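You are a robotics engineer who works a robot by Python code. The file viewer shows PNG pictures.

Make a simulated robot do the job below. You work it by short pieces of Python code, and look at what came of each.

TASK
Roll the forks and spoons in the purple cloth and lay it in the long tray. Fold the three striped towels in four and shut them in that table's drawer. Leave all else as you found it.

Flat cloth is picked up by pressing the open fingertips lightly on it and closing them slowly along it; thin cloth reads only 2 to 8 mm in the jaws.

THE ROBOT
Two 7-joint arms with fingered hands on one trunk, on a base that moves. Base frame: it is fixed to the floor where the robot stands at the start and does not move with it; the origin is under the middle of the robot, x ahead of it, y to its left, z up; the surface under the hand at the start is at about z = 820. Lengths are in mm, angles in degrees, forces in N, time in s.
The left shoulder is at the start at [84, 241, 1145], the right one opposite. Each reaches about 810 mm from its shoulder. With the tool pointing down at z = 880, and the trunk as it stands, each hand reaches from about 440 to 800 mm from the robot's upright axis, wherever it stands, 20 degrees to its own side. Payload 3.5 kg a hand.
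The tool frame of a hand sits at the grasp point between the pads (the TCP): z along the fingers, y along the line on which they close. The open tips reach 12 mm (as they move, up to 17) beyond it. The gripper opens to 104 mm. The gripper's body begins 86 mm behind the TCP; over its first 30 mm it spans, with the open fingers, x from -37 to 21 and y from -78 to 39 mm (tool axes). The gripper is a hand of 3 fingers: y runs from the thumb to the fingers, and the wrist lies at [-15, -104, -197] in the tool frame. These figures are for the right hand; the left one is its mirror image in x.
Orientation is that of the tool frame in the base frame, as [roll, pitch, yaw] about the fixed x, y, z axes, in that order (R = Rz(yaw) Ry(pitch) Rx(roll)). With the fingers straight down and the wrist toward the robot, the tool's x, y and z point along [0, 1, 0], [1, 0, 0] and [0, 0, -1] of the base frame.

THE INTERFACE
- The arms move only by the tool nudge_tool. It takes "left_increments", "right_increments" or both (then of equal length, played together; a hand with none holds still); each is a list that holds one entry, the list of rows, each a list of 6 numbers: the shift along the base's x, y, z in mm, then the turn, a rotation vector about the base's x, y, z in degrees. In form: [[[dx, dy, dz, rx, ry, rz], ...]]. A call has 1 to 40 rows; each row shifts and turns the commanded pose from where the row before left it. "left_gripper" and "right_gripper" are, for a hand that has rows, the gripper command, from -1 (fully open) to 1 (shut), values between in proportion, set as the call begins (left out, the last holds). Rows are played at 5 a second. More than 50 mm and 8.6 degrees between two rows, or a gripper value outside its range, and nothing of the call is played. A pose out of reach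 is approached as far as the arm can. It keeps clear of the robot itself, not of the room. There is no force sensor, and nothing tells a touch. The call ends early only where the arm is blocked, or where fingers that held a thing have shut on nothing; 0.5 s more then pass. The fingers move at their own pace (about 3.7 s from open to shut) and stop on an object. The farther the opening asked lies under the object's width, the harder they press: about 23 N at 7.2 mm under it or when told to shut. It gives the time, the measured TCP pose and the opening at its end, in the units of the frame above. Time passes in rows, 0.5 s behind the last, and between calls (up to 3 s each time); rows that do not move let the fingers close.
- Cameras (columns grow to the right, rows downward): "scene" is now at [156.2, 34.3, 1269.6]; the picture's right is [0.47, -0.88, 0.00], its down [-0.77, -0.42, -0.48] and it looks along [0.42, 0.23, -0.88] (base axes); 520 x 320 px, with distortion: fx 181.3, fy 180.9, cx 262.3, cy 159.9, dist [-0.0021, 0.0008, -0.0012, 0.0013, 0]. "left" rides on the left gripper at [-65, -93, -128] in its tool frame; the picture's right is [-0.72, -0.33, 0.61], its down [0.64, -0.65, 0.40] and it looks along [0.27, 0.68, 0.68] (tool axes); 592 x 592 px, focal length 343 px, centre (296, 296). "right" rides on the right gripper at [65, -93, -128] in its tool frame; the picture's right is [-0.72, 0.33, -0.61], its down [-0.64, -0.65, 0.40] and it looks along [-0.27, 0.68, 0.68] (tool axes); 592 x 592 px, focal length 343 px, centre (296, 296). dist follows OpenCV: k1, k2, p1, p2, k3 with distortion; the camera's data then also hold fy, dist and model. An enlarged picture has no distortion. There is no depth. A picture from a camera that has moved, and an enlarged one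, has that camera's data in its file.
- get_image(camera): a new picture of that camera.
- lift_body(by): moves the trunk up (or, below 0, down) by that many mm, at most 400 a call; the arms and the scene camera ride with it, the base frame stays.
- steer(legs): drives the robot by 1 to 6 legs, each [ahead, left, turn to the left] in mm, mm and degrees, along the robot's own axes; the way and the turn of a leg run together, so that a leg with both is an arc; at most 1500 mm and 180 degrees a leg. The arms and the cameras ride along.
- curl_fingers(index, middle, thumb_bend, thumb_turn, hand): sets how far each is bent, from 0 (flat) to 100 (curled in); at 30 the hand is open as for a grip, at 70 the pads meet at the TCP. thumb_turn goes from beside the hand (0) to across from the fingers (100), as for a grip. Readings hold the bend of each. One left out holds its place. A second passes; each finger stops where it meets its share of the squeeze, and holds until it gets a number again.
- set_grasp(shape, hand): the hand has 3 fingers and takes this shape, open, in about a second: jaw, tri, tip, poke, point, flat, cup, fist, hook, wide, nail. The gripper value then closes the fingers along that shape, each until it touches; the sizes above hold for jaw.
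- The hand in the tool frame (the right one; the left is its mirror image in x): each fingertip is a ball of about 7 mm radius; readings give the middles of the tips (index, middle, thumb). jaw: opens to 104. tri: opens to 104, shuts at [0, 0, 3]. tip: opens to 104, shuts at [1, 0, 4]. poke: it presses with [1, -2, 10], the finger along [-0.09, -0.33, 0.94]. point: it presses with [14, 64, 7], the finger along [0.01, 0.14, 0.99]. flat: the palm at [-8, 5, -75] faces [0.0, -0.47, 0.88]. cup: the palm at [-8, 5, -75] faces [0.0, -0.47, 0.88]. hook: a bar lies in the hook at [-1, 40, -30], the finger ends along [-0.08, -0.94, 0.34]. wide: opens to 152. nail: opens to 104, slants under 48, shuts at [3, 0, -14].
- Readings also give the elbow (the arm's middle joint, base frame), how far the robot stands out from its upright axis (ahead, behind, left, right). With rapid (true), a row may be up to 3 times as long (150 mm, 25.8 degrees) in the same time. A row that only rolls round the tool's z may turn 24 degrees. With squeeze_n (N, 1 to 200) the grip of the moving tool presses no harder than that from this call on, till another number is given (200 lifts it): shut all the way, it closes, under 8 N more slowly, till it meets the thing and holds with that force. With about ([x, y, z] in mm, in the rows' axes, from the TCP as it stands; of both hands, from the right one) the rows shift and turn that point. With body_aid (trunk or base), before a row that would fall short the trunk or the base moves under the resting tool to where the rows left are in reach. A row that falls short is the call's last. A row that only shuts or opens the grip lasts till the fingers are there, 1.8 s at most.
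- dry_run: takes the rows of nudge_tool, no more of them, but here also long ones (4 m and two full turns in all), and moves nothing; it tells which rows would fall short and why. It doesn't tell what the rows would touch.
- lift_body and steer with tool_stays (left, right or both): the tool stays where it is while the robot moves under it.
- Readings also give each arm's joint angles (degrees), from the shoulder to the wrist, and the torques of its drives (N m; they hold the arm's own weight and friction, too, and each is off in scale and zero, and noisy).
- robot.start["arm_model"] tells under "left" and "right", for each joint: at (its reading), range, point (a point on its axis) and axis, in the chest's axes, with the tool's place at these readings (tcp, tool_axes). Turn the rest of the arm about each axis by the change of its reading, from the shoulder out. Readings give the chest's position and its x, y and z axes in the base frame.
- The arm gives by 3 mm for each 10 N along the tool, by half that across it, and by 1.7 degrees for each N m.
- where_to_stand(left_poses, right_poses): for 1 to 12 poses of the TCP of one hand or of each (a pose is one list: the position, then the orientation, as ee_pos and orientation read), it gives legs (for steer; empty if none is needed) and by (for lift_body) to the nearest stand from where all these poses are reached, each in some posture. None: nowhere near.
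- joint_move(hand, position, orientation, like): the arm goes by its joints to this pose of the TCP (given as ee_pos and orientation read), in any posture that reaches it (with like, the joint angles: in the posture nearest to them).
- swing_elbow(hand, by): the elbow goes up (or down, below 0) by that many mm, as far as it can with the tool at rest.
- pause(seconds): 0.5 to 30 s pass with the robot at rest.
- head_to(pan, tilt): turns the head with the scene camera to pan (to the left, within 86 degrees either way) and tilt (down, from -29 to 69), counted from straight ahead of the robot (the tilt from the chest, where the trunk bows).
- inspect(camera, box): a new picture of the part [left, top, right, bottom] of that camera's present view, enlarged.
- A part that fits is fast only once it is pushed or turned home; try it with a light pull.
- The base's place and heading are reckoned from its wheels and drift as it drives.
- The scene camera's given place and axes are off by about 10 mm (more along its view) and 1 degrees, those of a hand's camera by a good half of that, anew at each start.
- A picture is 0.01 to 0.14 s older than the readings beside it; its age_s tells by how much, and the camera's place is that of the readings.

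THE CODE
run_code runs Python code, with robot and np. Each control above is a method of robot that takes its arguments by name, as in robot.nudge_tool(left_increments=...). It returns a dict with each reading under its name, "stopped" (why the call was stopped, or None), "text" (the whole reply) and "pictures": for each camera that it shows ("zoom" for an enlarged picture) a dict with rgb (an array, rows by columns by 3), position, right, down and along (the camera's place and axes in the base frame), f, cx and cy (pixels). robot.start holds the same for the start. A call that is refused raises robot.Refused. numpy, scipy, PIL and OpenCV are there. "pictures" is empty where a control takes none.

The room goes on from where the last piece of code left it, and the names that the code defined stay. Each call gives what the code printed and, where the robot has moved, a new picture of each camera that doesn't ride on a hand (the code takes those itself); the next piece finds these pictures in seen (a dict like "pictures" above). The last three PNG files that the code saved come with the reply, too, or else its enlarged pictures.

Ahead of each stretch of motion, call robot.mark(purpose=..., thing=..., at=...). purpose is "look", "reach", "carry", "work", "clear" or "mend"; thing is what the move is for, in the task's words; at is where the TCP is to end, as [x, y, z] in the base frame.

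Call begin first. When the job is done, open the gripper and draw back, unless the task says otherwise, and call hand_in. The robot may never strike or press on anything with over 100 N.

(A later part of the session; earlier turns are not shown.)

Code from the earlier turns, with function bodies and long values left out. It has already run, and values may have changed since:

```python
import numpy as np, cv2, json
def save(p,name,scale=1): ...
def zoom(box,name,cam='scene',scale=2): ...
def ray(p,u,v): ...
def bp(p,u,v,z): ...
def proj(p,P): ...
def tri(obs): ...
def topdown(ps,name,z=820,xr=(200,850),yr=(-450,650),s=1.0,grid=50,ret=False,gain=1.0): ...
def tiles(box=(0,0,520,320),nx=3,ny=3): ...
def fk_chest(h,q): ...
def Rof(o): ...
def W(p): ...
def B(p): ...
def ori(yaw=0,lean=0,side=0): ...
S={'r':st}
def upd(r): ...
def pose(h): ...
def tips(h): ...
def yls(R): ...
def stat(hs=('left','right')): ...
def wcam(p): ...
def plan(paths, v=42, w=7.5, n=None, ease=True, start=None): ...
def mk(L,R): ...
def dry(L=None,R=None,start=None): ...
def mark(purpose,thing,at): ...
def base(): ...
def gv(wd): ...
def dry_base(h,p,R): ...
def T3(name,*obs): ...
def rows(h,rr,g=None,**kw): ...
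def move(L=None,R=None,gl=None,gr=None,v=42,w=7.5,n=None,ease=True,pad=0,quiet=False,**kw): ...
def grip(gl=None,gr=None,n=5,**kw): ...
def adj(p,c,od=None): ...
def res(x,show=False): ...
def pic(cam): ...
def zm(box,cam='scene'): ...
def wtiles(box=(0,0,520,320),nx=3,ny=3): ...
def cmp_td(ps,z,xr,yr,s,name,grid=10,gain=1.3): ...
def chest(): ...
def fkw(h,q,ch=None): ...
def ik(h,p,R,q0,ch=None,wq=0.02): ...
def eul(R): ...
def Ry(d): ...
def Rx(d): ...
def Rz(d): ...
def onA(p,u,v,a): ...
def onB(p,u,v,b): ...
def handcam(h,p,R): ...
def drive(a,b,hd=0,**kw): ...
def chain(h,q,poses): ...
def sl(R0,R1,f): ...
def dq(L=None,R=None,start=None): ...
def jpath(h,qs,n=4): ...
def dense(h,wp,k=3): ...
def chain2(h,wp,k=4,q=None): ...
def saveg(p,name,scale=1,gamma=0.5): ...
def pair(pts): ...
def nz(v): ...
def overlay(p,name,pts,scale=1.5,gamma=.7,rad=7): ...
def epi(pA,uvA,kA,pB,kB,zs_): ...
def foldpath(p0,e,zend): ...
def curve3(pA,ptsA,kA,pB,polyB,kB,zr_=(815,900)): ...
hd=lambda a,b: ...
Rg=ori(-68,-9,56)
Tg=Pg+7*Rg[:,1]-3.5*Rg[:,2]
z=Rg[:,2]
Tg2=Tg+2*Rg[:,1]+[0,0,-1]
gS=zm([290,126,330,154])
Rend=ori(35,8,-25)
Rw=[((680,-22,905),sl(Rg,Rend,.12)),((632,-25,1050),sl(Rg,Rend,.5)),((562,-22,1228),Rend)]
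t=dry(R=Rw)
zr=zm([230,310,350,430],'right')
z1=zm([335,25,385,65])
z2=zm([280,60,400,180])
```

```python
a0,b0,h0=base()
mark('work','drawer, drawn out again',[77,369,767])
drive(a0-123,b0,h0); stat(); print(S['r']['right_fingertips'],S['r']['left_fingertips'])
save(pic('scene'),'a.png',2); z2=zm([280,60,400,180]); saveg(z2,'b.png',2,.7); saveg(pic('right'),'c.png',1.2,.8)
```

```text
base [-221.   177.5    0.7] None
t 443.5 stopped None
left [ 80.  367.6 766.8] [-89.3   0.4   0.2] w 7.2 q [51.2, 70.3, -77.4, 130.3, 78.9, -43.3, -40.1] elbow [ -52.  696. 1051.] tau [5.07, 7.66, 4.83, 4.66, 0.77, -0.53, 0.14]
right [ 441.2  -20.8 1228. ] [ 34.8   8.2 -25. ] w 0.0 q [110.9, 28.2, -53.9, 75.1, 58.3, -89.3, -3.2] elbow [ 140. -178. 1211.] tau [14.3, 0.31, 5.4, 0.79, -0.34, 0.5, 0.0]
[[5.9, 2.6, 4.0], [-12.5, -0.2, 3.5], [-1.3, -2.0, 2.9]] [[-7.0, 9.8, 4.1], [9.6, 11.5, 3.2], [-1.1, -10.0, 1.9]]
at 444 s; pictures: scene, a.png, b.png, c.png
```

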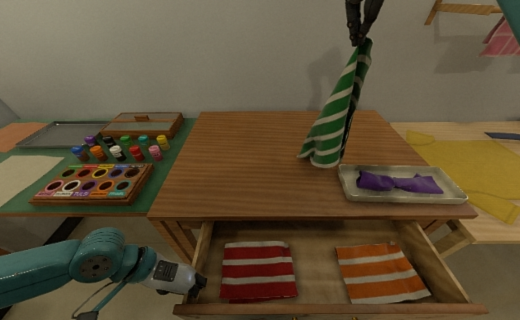

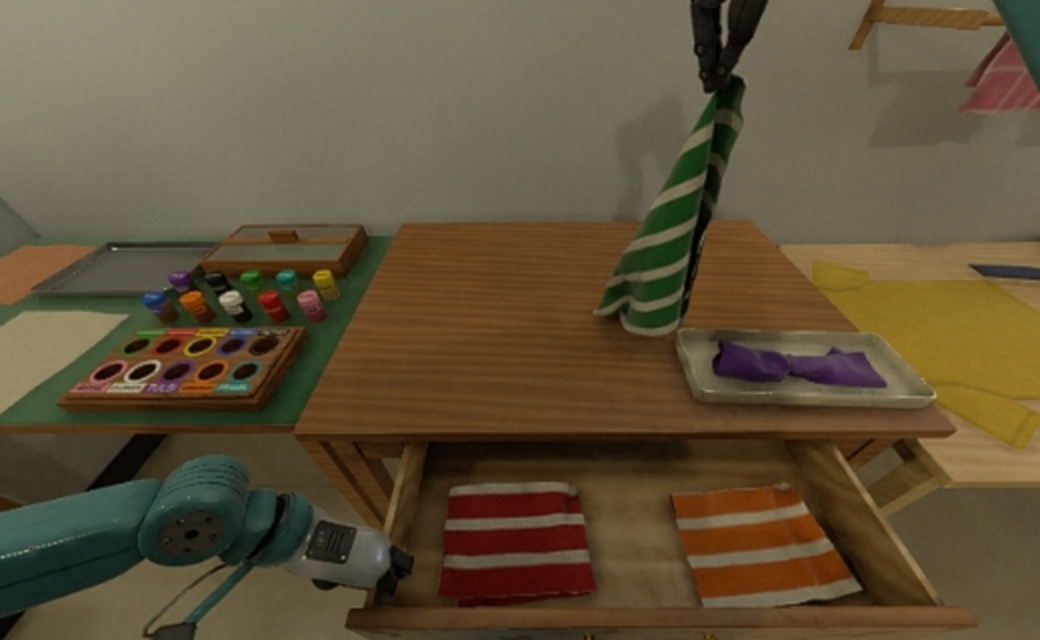

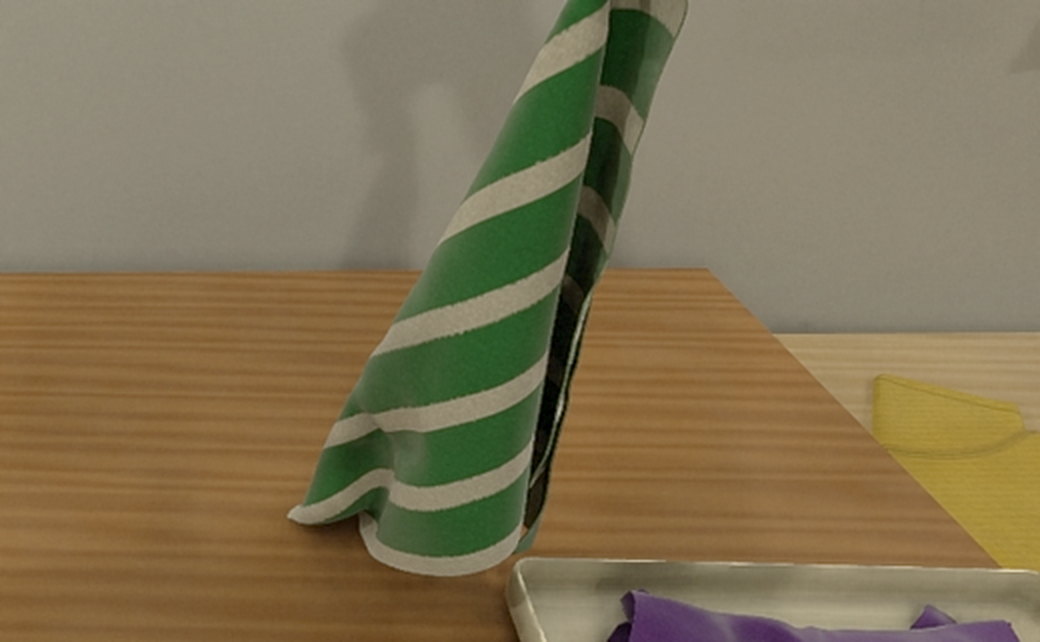

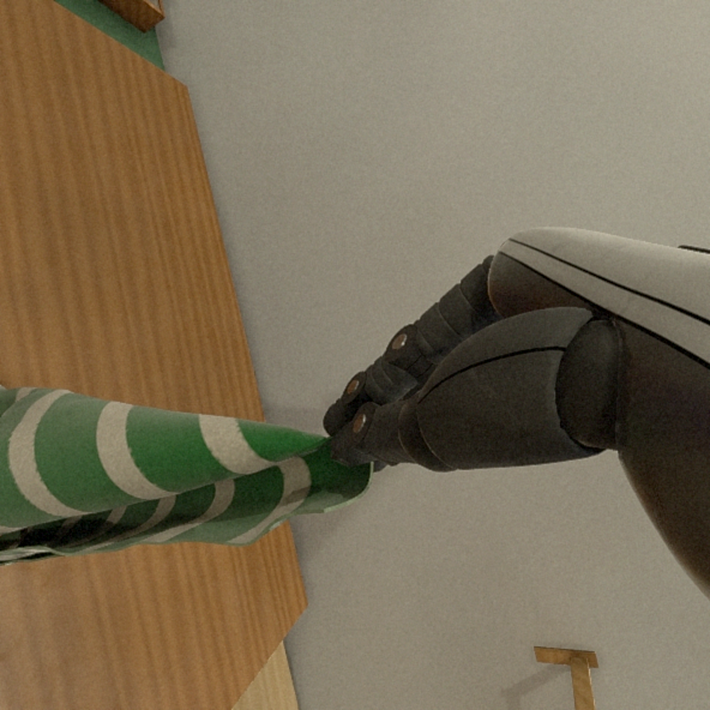

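```python
pl,Rl=pose('left')
Lw=[(pl+[2,0,50],Rl),((170,345,885),ori(-72,0,-8)),((320,300,925),ori(-40,0,-25))]
chain2('left',Lw,3); t=dry(L=Lw)
if 'every row' in t:
    mark('clear','drawer side wall',Lw[0][0])
    move(L=[(pl+[0,0,2],Rl)],gl=gv(36),n=3,quiet=True)
    mark('reach','green striped towel, second corner',Lw[-1][0])
    move(L=Lw,v=38)
    l0=pic('left'); saveg(l0,'b.png',1.5,.7); z2=zm([280,90,380,180]); saveg(z2,'a.png',2,.7)
```

```text
[ 82. 368. 817.] [-89.   0.   0.] q [ 56.  73. -74. 136.  84. -48. -37.] err 0.0 el [ -54.  703. 1071.] wr [  95.  474. 1013.]
[170. 345. 885.] [-72.  -0.  -8.] q [ 69.  62. -67. 124.  93. -60. -16.] err 0.0 el [   5.  677. 1069.] wr [ 178.  457. 1078.]
[320. 300. 925.] [-40.  -0. -25.] q [ 78.  44. -66.  93.  94. -60.   8.] err 0.0 el [  83.  613. 1063.] wr [ 302.  442. 1097.]
every row is in reach
left fingertips at the last pose, as now bent (base frame): [[250.0, 352.0, 924.0], [259.0, 366.0, 918.0], [236.0, 366.0, 924.0]]
t 449.0 stopped None
left [320.1 299.8 925.5] [-40.   -0.  -25.2] w 35.7 q [76.4, 43.0, -63.6, 92.6, 93.4, -60.9, 8.1] elbow [  83.  611. 1058.] tau [11.53, 2.48, 9.28, 3.01, 0.29, 0.5, -0.01]
at 449 s; pictures: scene, b.png, a.png
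```

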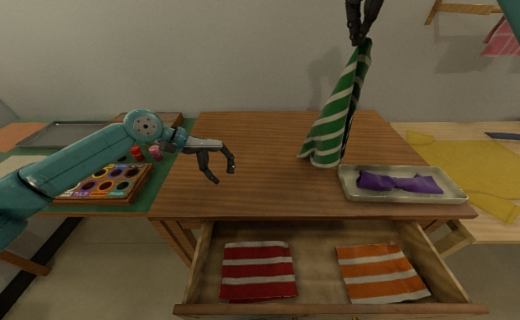

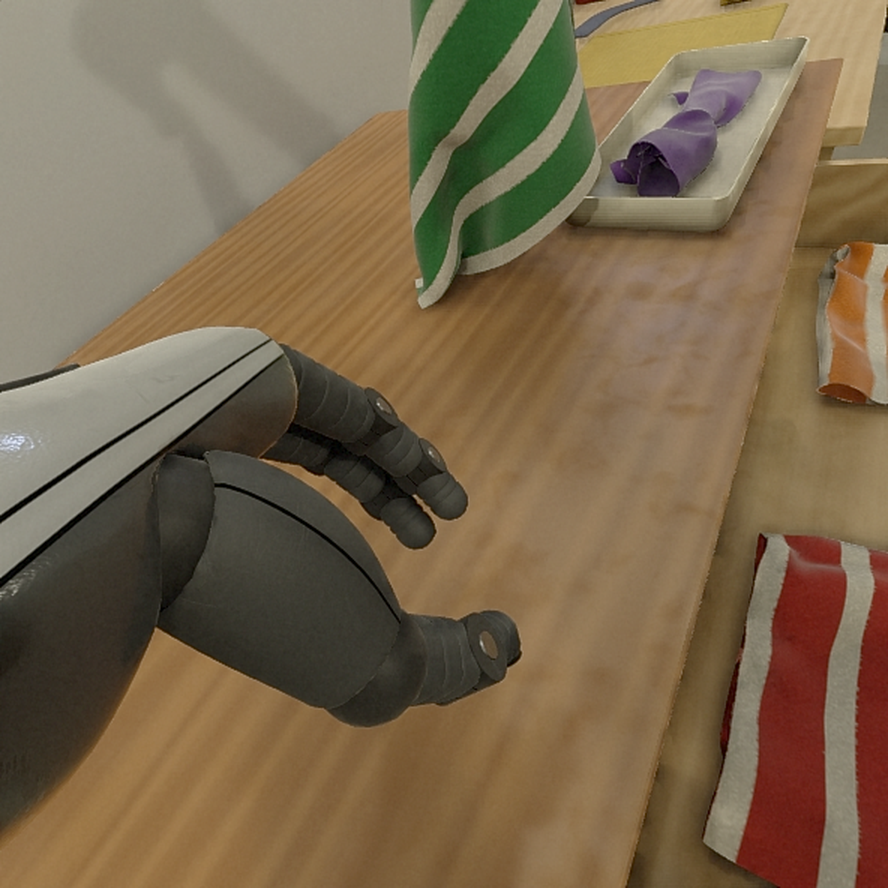

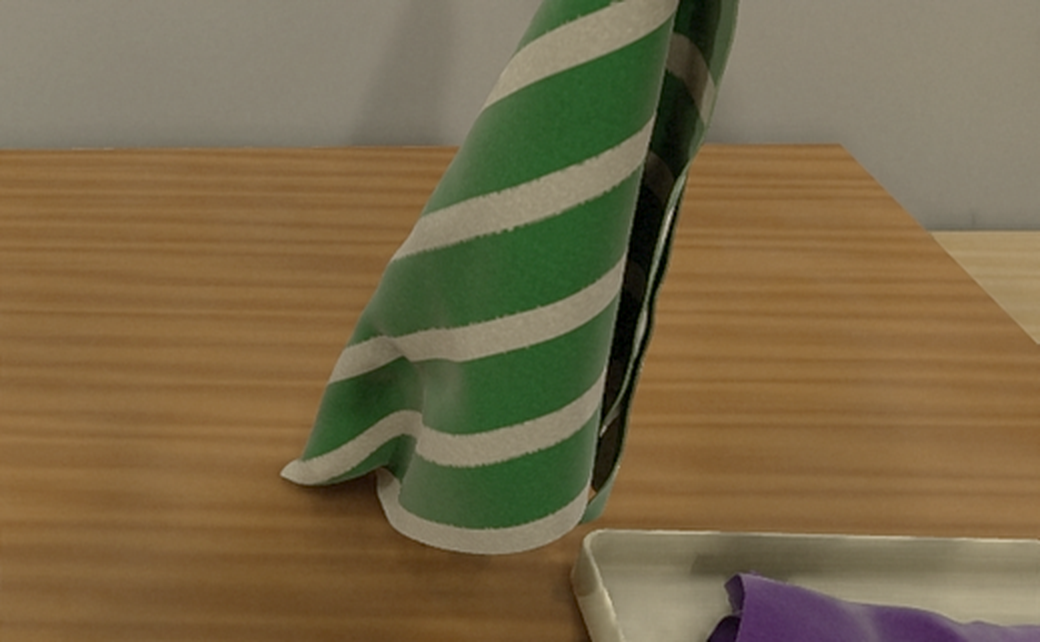

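```python
Rw=[((440,50,1218),ori(35,8,-25)),((430,130,1222),ori(33,8,-25)),((420,165,1245),ori(32,8,-25))]
t=dry(R=Rw)
if 'every row' in t:
    mark('work','green striped towel, trailed to open it',Rw[-1][0])
    move(R=Rw,v=20); print(S['r']['right_fingertips'])
    l0=pic('left'); saveg(l0,'b.png',1.3,.7); save(pic('scene'),'a.png',2); z2=zm([215,80,335,190]); saveg(z2,'c.png',2,.7)
```

```text
every row is in reach
right fingertips at the last pose, as now bent (base frame): [[373.0, 259.0, 1240.0], [382.0, 244.0, 1247.0], [373.0, 251.0, 1243.0]]
t 451.6 stopped None
right [ 420.1  165.2 1244.7] [ 31.9   8.  -25. ] w 0.0 q [118.1, 0.8, -58.5, 59.7, 49.2, -92.7, 11.3] elbow [ 153.  -36. 1250.] tau [14.94, 1.44, 4.9, 0.61, -0.59, 0.51, 0.0]
[[5.9, 2.6, 4.0], [-12.5, -0.2, 3.5], [-1.3, -2.0, 2.9]]
at 452 s; pictures: scene, b.png, a.png, c.png
```

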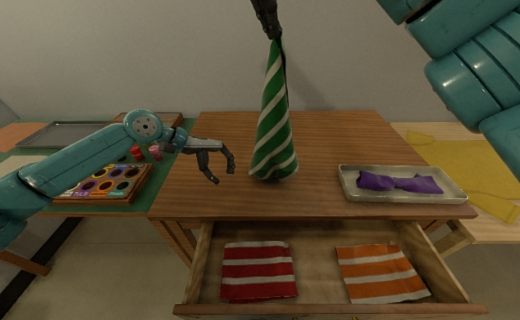

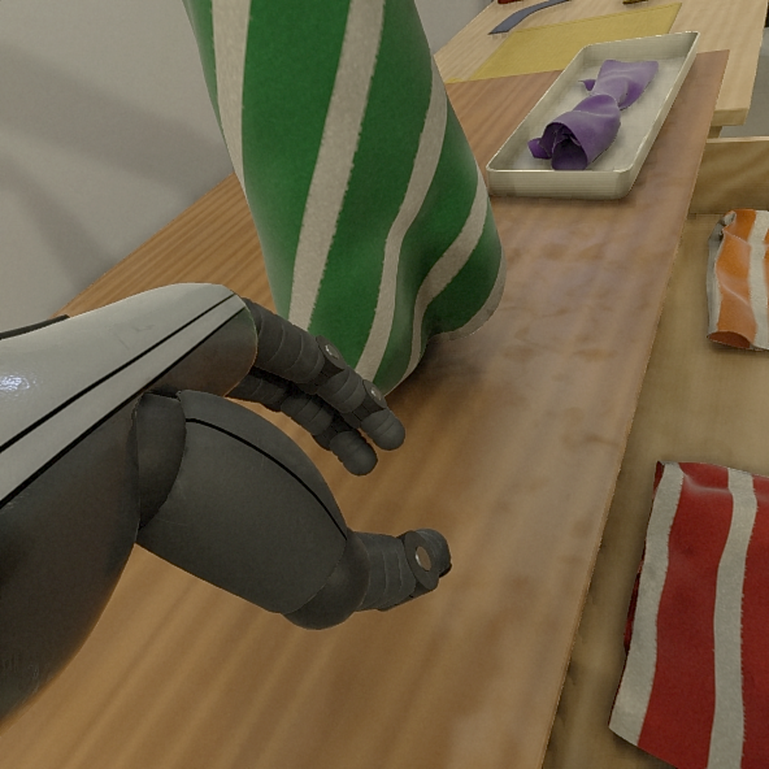

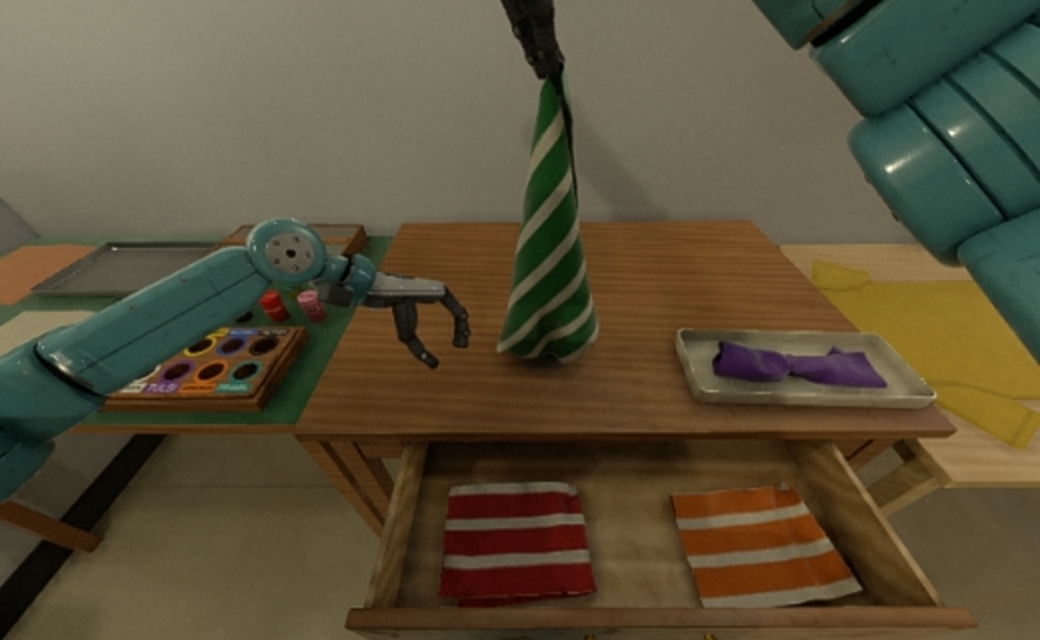

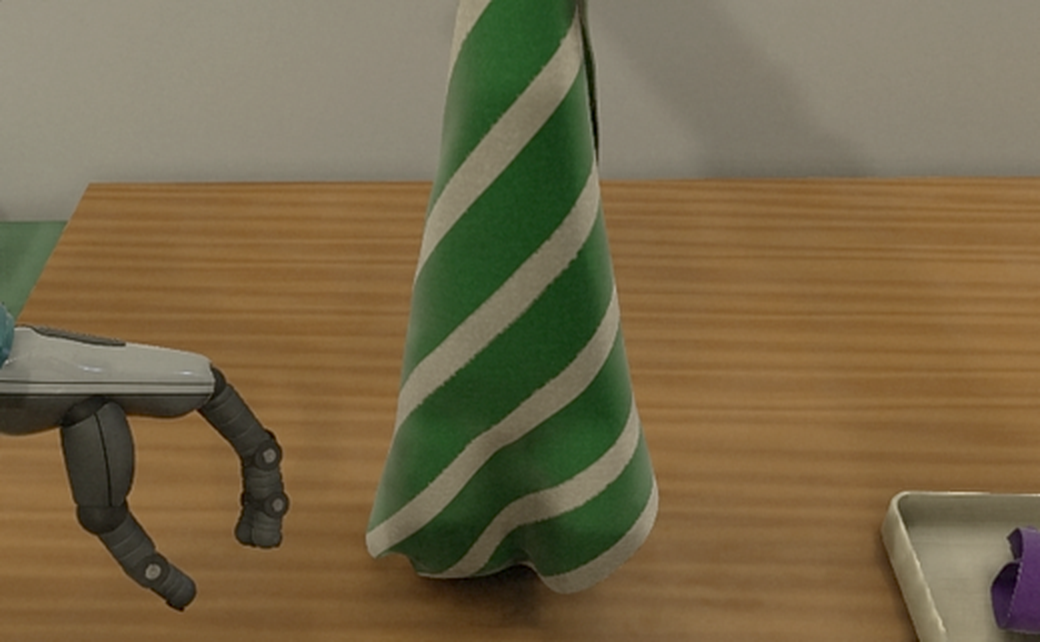

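```python
r0=pic('right'); saveg(r0,'a.png',1.4,.6); zr=zm([0,300,200,500],'right'); saveg(zr,'b.png',1.4,.6); z1=zm([250,15,310,110]); saveg(z1,'c.png',2,.6)
```

```text
at 454 s; pictures: a.png, b.png, c.png
```

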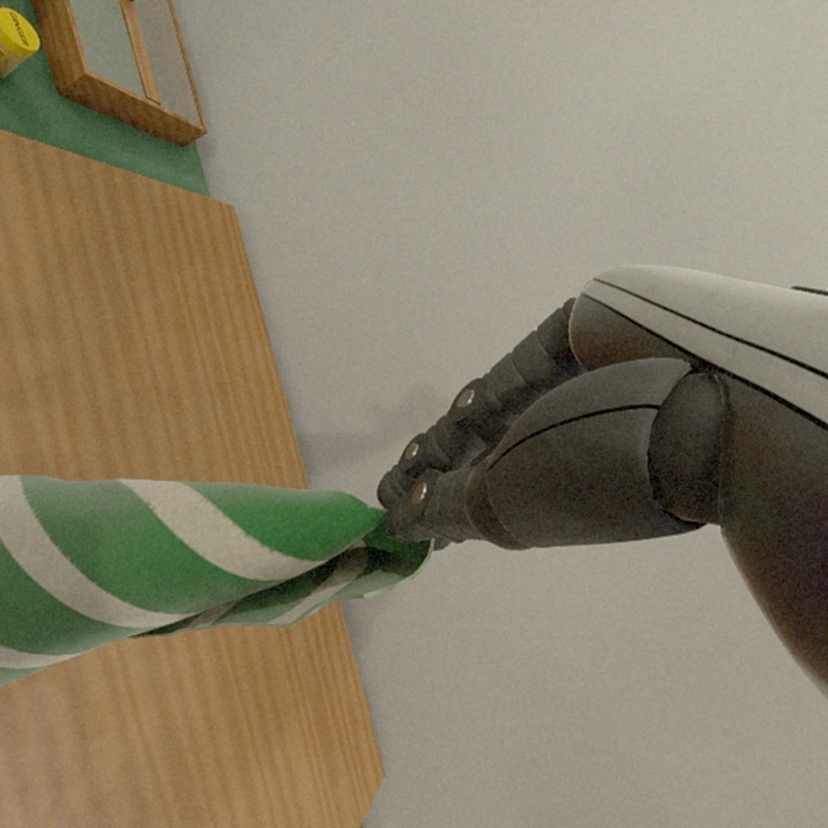

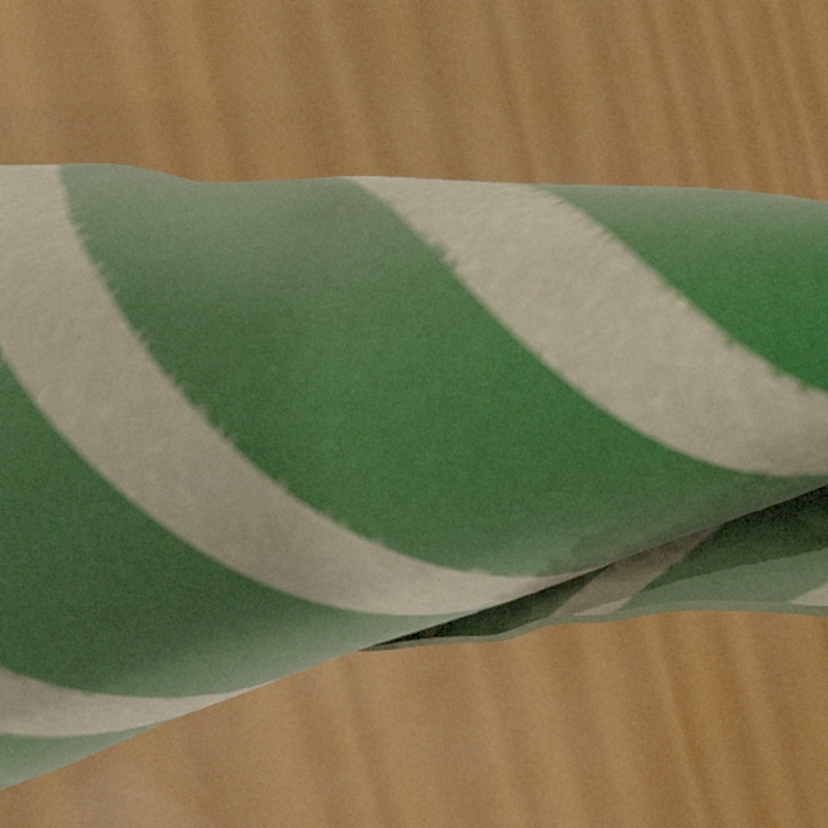

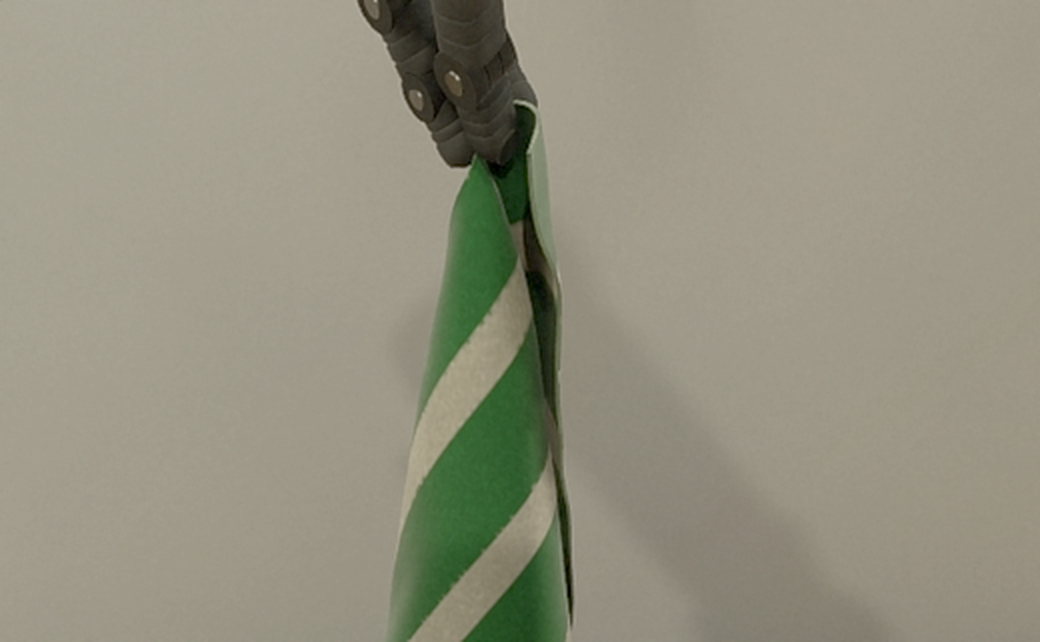

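```python
for Rt in (ori(-30,22,-5),ori(-30,25,10),ori(-20,20,-10)):
    Rw=[((415,160,1292),ori(22,10,-22)),((405,140,1298),Rt)]
    print(yls(Rt)); chain2('right',Rw,4); t=dq(R=Rw); print(t.split('\n')[0])
```

```text
[-30.  22.  -5.]
[ 415.  160. 1292.] [ 22.  10. -22.] q [126.  -5. -58.  47.  48. -95.  15.] err 0.0 el [ 132.   -9. 1286.] wr [ 267.  165. 1460.]
[ 405.  140. 1298.] [-30.  22.  -5.] q [ 129.  -14.  -65.   37.   30. -109.   58.] err 0.0 el [ 114.   40. 1292.] wr [ 258.  227. 1442.]
every row is in reach
[-30.  25.  10.]
[ 415.  160. 1292.] [ 22.  10. -22.] q [126.  -5. -58.  47.  48. -95.  15.] err 0.0 el [ 132.   -9. 1286.] wr [ 267.  165. 1460.]
[ 405.  140. 1298.] [-30.  25.  10.] q [ 121.   -1.  -59.   65.   28. -111.   70.] err 0.0 el [ 146.  -25. 1262.] wr [ 228.  185. 1428.]
every row is in reach
[-20.  20. -10.]
[ 415.  160. 1292.] [ 22.  10. -22.] q [126.  -5. -58.  47.  48. -95.  15.] err 0.0 el [ 132.   -9. 1286.] wr [ 267.  165. 1460.]
[ 405.  140. 1298.] [-20.  20. -10.] q [ 129.  -11.  -65.   41.   33. -107.   50.] err 0.0 el [ 119.   26. 1293.] wr [ 256.  215. 1447.]
every row is in reach
at 454 s; pictures: scene
```

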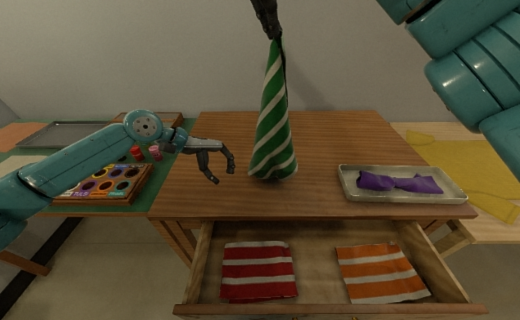

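```python
Rt=ori(-28,22,-4)
Rw=[((415,160,1292),ori(24,10,-22)),((406,144,1298),ori(-20,20,-7)),((404,140,1280),Rt)]
mark('work','green striped towel, turned to show its corner',Rw[-1][0])
move(R=Rw,v=14,w=5); print(S['r']['right_fingertips'])
l0=pic('left'); saveg(l0,'b.png',1.3,.7); save(pic('scene'),'a.png',2); z2=zm([225,80,345,190]); saveg(z2,'c.png',2,.7)
```

```text
t 457.3 stopped None
right [ 403.8  139.6 1280.2] [-28.1  22.3  -4. ] w 0.0 q [135.6, -6.0, -88.7, 49.8, 57.9, -103.4, 70.4] elbow [ 111.    4. 1316.] tau [13.15, 3.52, 3.83, -2.0, -0.78, 0.1, 0.03]
[[5.9, 0.5, 4.2], [-14.0, 3.5, 4.3], [-1.9, 0.3, 1.6]]
at 458 s; pictures: scene, b.png, a.png, c.png
```

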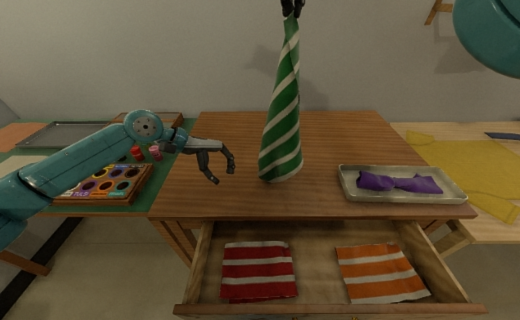

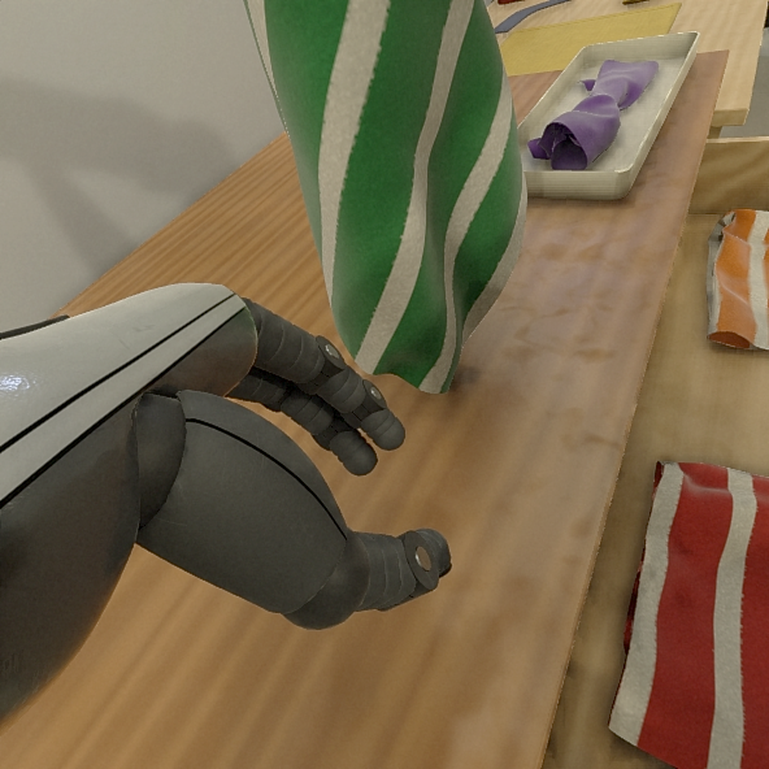

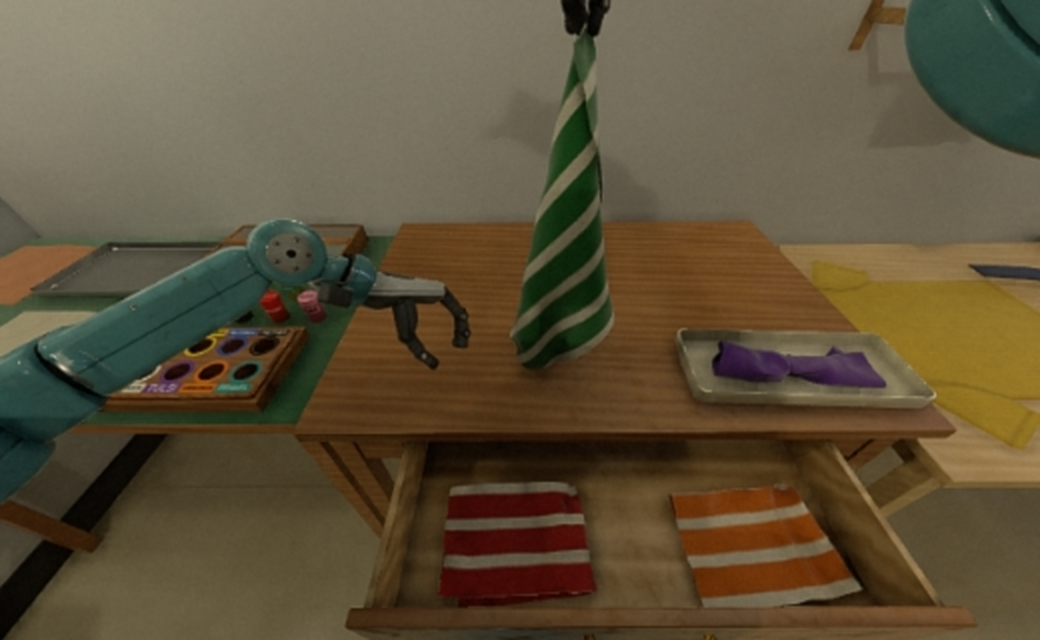

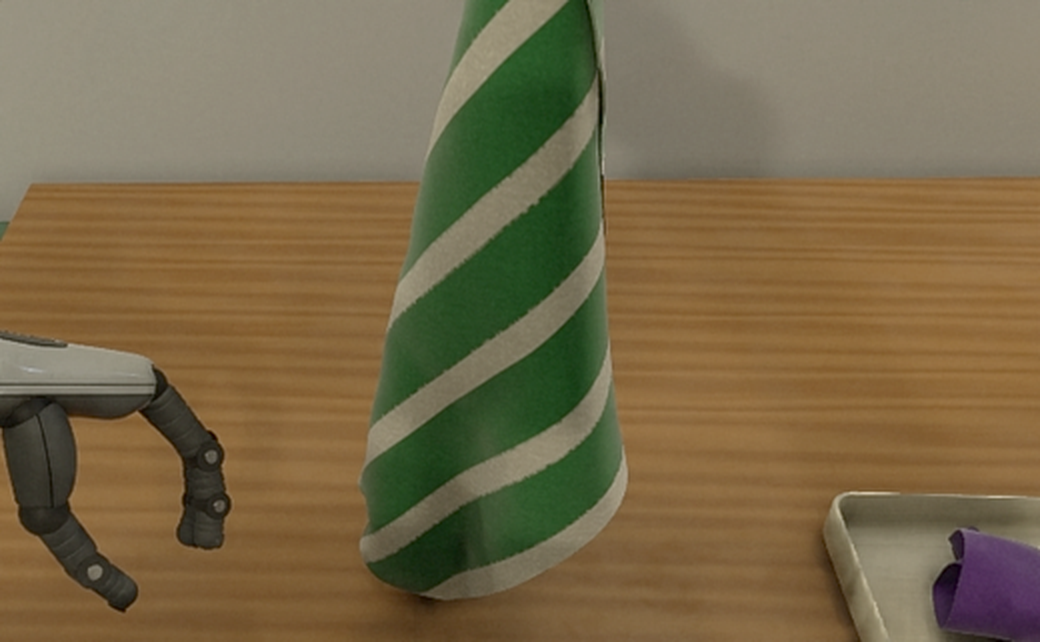

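```python
zr=zm([230,310,350,430],'right'); saveg(zr,'a.png',1.3,.55); zl=zm([230,170,410,350],'left'); saveg(zl,'b.png',1.4,.6); z2=zm([250,150,310,192]); saveg(z2,'c.png',2,.6)
```

```text
at 462 s; pictures: a.png, b.png, c.png
```

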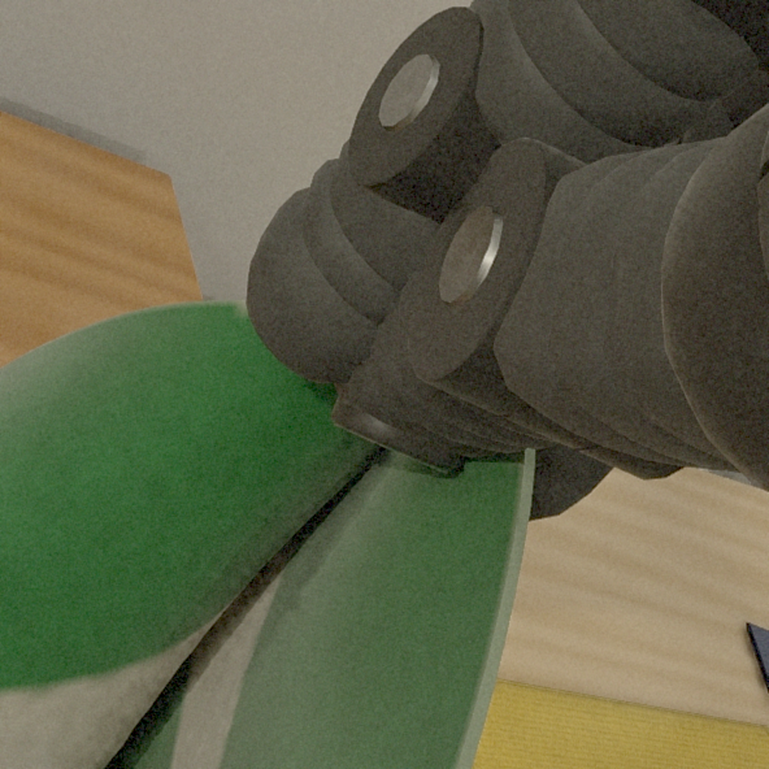

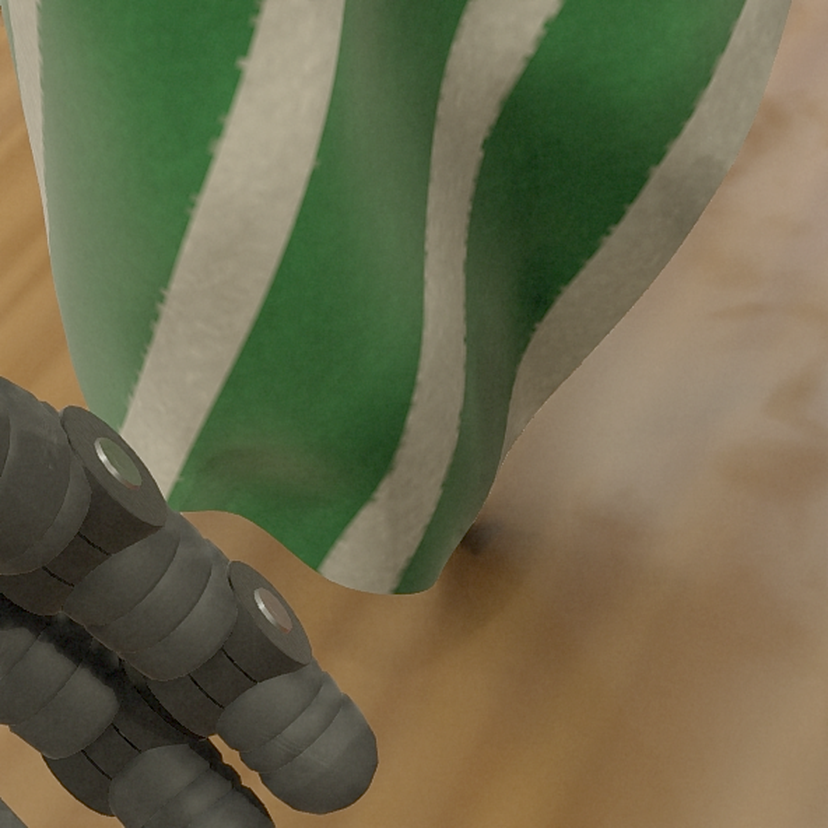

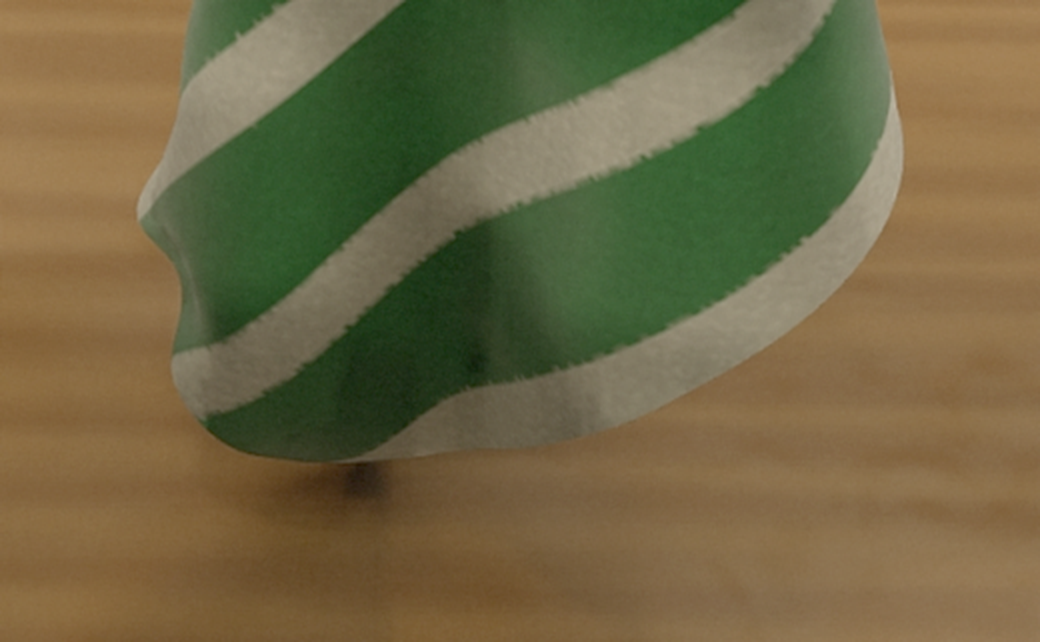

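```python
Rw=[((398,62,1360),Rt)]
chain2('right',Rw,2); t=dry(R=Rw)
if 'every row' in t:
    mark('mend','green striped towel, lifted so its tail corner hangs free',Rw[-1][0])
    move(R=Rw,n=12); print(S['r']['right_fingertips'])
    l0=pic('left'); saveg(l0,'b.png',1.3,.7); save(pic('scene'),'a.png',2)
```

```text
[ 398.   62. 1360.] [-28.  22.  -4.] q [ 143.    1.  -87.   44.   59. -102.   57.] err 0.0 el [  91.  -32. 1348.] wr [ 247.  141. 1504.]
every row is in reach
right fingertips at the last pose, as now bent (base frame): [[379.0, 154.0, 1356.0], [376.0, 135.0, 1357.0], [377.0, 146.0, 1359.0]]
t 464.4 stopped None
right [ 397.3   62.6 1359.9] [-28.   22.   -4.1] w 0.0 q [143.1, 0.6, -88.1, 44.4, 60.5, -102.0, 57.0] elbow [  90.  -32. 1350.] tau [12.29, 2.91, 3.36, -1.09, -0.78, 0.26, 0.1]
[[6.2, 0.8, 2.9], [-12.2, 3.4, 6.1], [-1.0, 2.9, 1.4]]
at 465 s; pictures: scene, b.png, a.png
```

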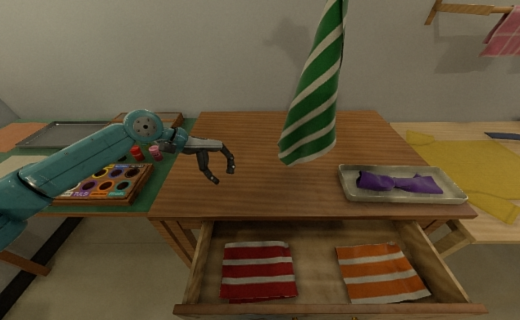

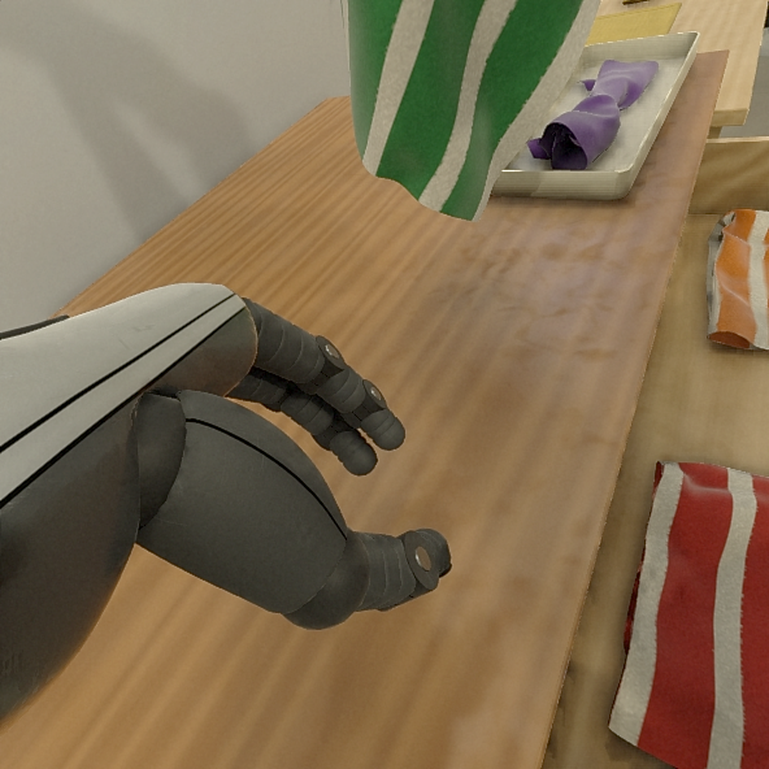

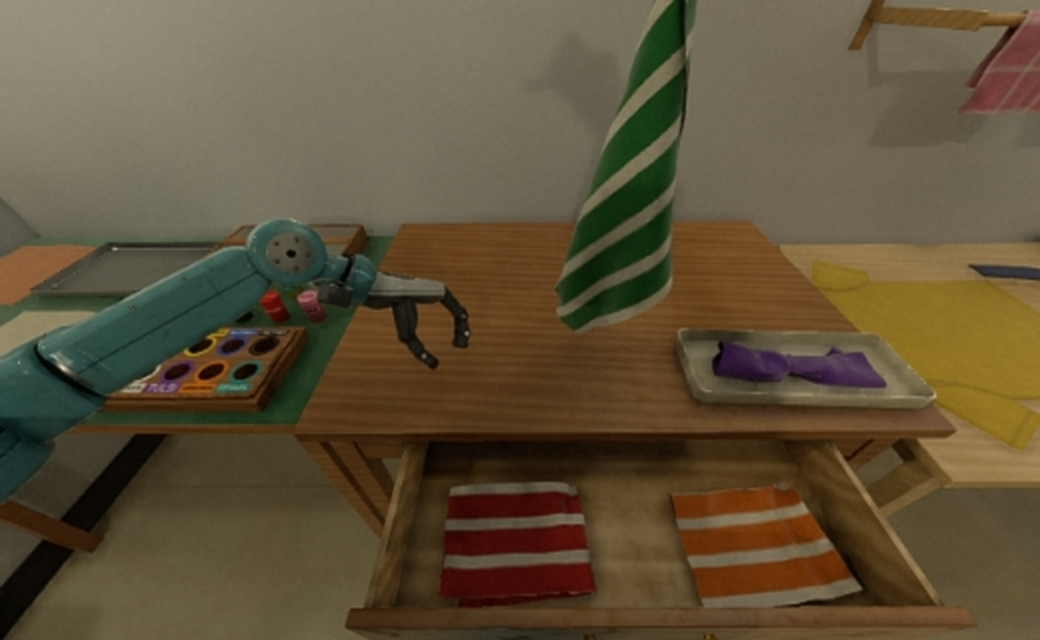

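```python
zl=zm([270,60,430,220],'left'); z2=zm([265,135,325,177]); saveg(zl,'b.png',1.4,.6); saveg(z2,'a.png',2,.6); print(z2['position'],zl['position'])
```

```text
[ -28.13245405  184.68744235 1301.75917909] [ 250.91881759  353.44977921 1066.68501787]
at 468 s; pictures: b.png, a.png
```

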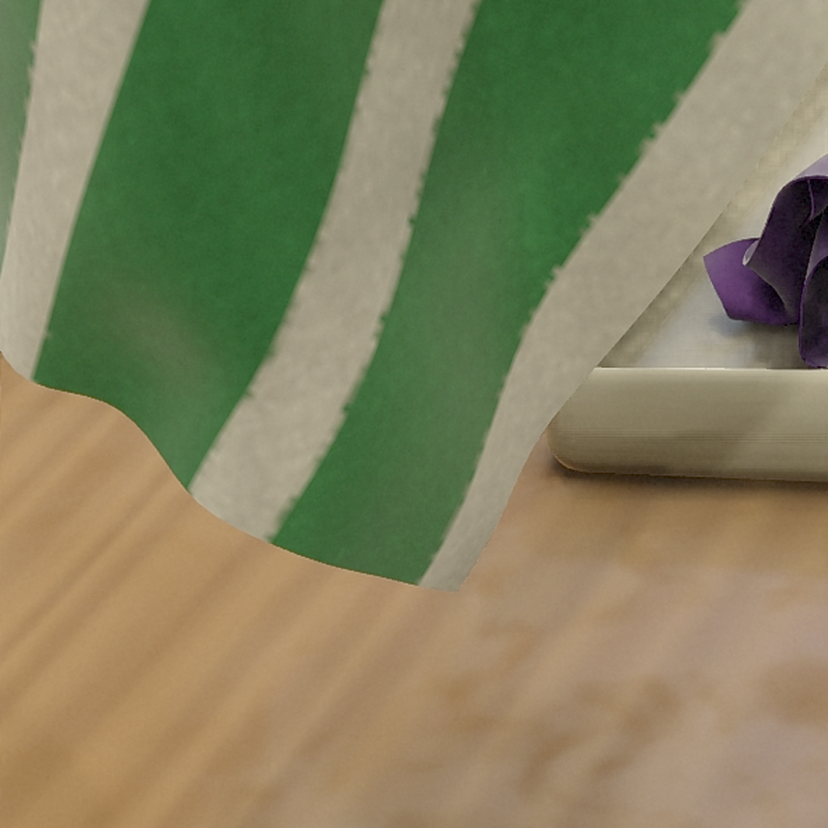

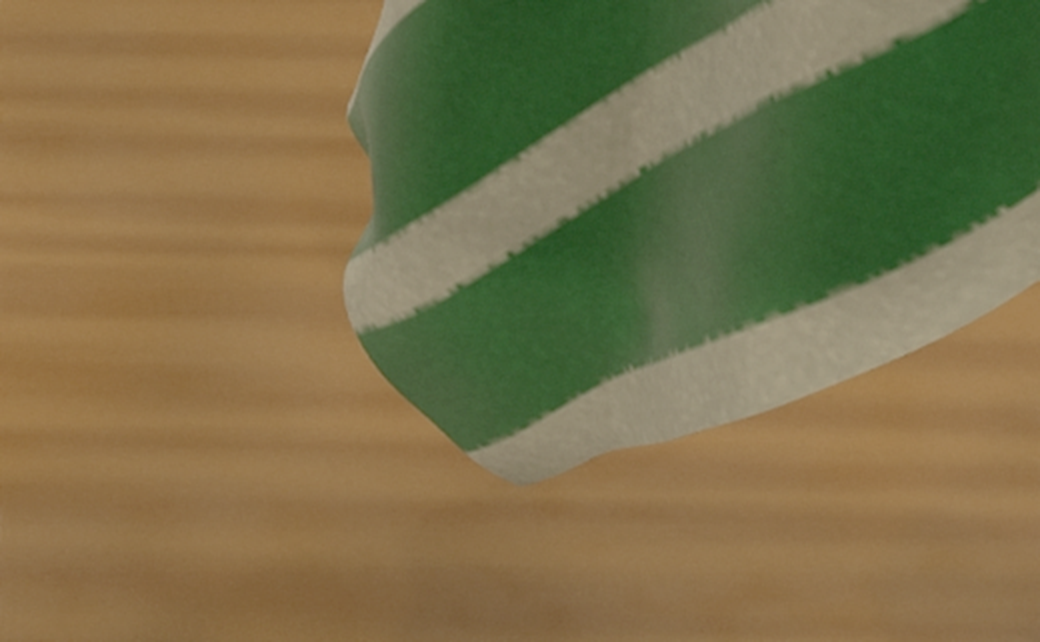

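```python
tip=T3('tip',(z2,525,486,2),(zl,461,590,1.4)); c1=T3('w/g',(z2,468,451,2),(zl,418,585,1.4)); c2=T3('s5a',(z2,359,334,2),(zl,270,542,1.4)); c3=T3('s5b',(z2,351,259,2),(zl,190,490,1.4))
Lg=curve3(z2,[(565,472),(608,452),(680,438),(780,405),(900,356)],2,zl,[(463,588),(490,540),(512,490),(545,432),(600,362),(680,265),(760,165),(828,85)],1.4,(880,1020))
Lw_=curve3(z2,[(560,410),(630,372),(740,330)],2,zl,[(418,585),(460,505),(490,420),(520,335),(570,255),(650,140),(740,5)],1.4,(880,1020))
```

```text
tip [389.5  85.3 893.3] [0.0, 0.0]
w/g [391.   98.  902.1] [0.0, 0.0]
s5a [403.7 121.4 923.5] [0.1, 0.1]
s5b [415.9 122.8 933.2] [0.1, 0.1]
[384.1  78.9 902.8] 0.5
[377.3  72.7 915. ] 0.8
[352.3  66.5 942.5] 0.2
[339.1  53.9 963.2] 32.9
[354.4  28.6 961.5] 99.1
[382.5  82.5 921.8] 0.6
[374.   72.2 939.8] 0.2
[346.4  61.7 974.8] 5.8
at 468 s; pictures: none, as the robot has not moved
```

```python
ec=nz(c2-tip); el=nz(Lg[1]-tip); P=tip+16*ec+15*el; Rp=ori(-45,2,80); z=Rp[:,2]; T=P-3.5*z; print(P,T)
R0=pose('left')[1]
Lw=[((290,210,925),sl(R0,Rp,.35)),((272,90,925),sl(R0,Rp,.8)),(T-105*z+[0,0,-12],Rp),(T-45*z+[0,0,-5],Rp),(T,Rp)]
chain2('left',Lw,3); t=dry(L=Lw)
if 'every row' in t:
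    mark('reach','green striped towel, tail corner',T)
    move(L=Lw,v=38,w=8); print(S['r']['right_fingertips'])
    zl=zm([200,250,400,450],'left'); saveg(zl,'b.png',1.3,.6); z2=zm([255,120,345,185]); saveg(z2,'a.png',2,.6); print(np.array(proj(zl,tip))*1.3)
```

```text
[387.59543746  90.27829577 914.7975589 ] [385.14316431  87.85601924 915.40495729]
[290. 210. 925.] [-41.   2.  12.] q [ 84.  27. -77. 114.  45. -78.  39.] err 0.0 el [ 135.  534. 1072.] wr [ 190.  264. 1118.]
[272.  90. 925.] [-44.   2.  59.] q [  92.  -16. -104.   92.   19. -106.   42.] err 0.0 el [ 143.  316. 1094.] wr [  82.   49. 1035.]
[298.  40. 923.] [-45.   2.  73.] q [ 66. -23. -90.  72. -22. -98.  12.] err 9.3 el [ 85. 279. 993.] wr [ 91.  -1. 992.]
[312.  15. 922.] [-45.   2.  80.] q [ 63. -23. -90.  69. -31. -91.   8.] err 28.0 el [ 76. 279. 981.] wr [ 94.   0. 970.]
[326.  29. 920.] [-45.   2.  80.] q [ 64. -23. -90.  67. -29. -91.   9.] err 20.4 el [ 80. 279. 987.] wr [109.   1. 969.]
[340.  43. 919.] [-45.   2.  80.] q [ 66. -23. -90.  64. -28. -90.  10.] err 13.1 el [ 84. 279. 992.] wr [125.   3. 967.]
[354.  57. 918.] [-45.   2.  80.] q [ 67. -23. -90.  61. -26. -89.  11.] err 6.4 el [ 88. 279. 997.] wr [141.   6. 965.]
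[385.  88. 915.] [-45.   2.  80.] q [ 69. -20. -89.  59. -25. -86.  12.] err 0.0 el [  99.  294. 1001.] wr [175.  27. 961.]
left hand would fall short: row 14, 15 (row 14: joint 2 at its end (1 is at the shoulder); short by 8.0 mm and 1.0 degrees; another posture of the arm reaches the last pose; with body_aid the robot looks for a place from which the rows are in reach)
left fingertips at the last pose, as now bent (base frame): [[379.0, 161.0, 909.0], [380.0, 163.0, 926.0], [336.0, 187.0, 914.0]]
at 469 s; pictures: scene
```

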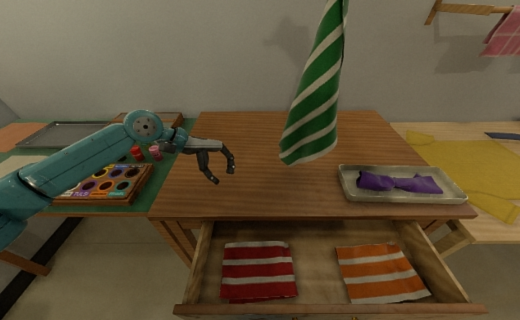

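```python
for yw in (-50,-55,-60):
    Rp=ori(yw,2,78); z=Rp[:,2]; T=P-3.5*z
    Lw=[((292,210,920),ori(-50,0,15)),((300,112,906),ori(yw-8,2,62)),(T-48*z+[0,0,-17],ori(yw-3,2,76)),(T-20*z+[0,0,-6],Rp),(T,Rp)]
    t=dry(L=Lw)
    if 'every row' in t: break
chain2('left',Lw,3)
if 'every row' in t:
    mark('reach','green striped towel, tail corner',T)
    move(L=Lw,v=36,w=8); print(S['r']['right_fingertips'])
    zl=zm([200,250,400,450],'left'); saveg(zl,'b.png',1.3,.6); z2=zm([255,120,345,185]); saveg(z2,'a.png',2,.6); print(np.array(proj(zl,tip))*1.3)
```

```text
every row is in reach
left fingertips at the last pose, as now bent (base frame): [[377.0, 159.0, 909.0], [379.0, 162.0, 926.0], [338.0, 189.0, 913.0]]
[292. 210. 920.] [-50.  -0.  15.] q [ 85.  27. -78. 113.  48. -75.  29.] err 0.0 el [ 134.  536. 1074.] wr [ 197.  267. 1114.]
[300. 112. 906.] [-58.   2.  62.] q [  87.   -3. -105.  102.    6.  -93.   33.] err 0.0 el [ 154.  383. 1069.] wr [ 101.  115. 1008.]
[349.  58. 908.] [-53.   2.  76.] q [  85.  -20. -111.   70.    1.  -90.   29.] err 0.0 el [ 126.  294. 1061.] wr [135.  30. 967.]
[370.  76. 914.] [-50.   2.  78.] q [  85.  -20. -111.   67.    1.  -89.   29.] err 0.0 el [ 127.  296. 1063.] wr [156.  35. 966.]
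[385.  88. 916.] [-50.   2.  78.] q [  86.  -18. -111.   67.    1.  -87.   29.] err 0.0 el [ 133.  307. 1066.] wr [171.  48. 968.]
t 472.7 stopped None
left [384.6  87.2 916.4] [-50.1   2.1  77.8] w 35.7 q [74.3, -15.1, -95.2, 67.4, -16.1, -85.4, 16.1] elbow [ 118.  318. 1017.] tau [10.92, -4.24, 6.42, 3.08, -1.22, -0.19, 0.1]
[[6.2, 0.8, 2.9], [-12.2, 3.4, 6.1], [-1.0, 2.9, 1.4]]
[563.38921522 353.58673156]
at 473 s; pictures: scene, b.png, a.png
```

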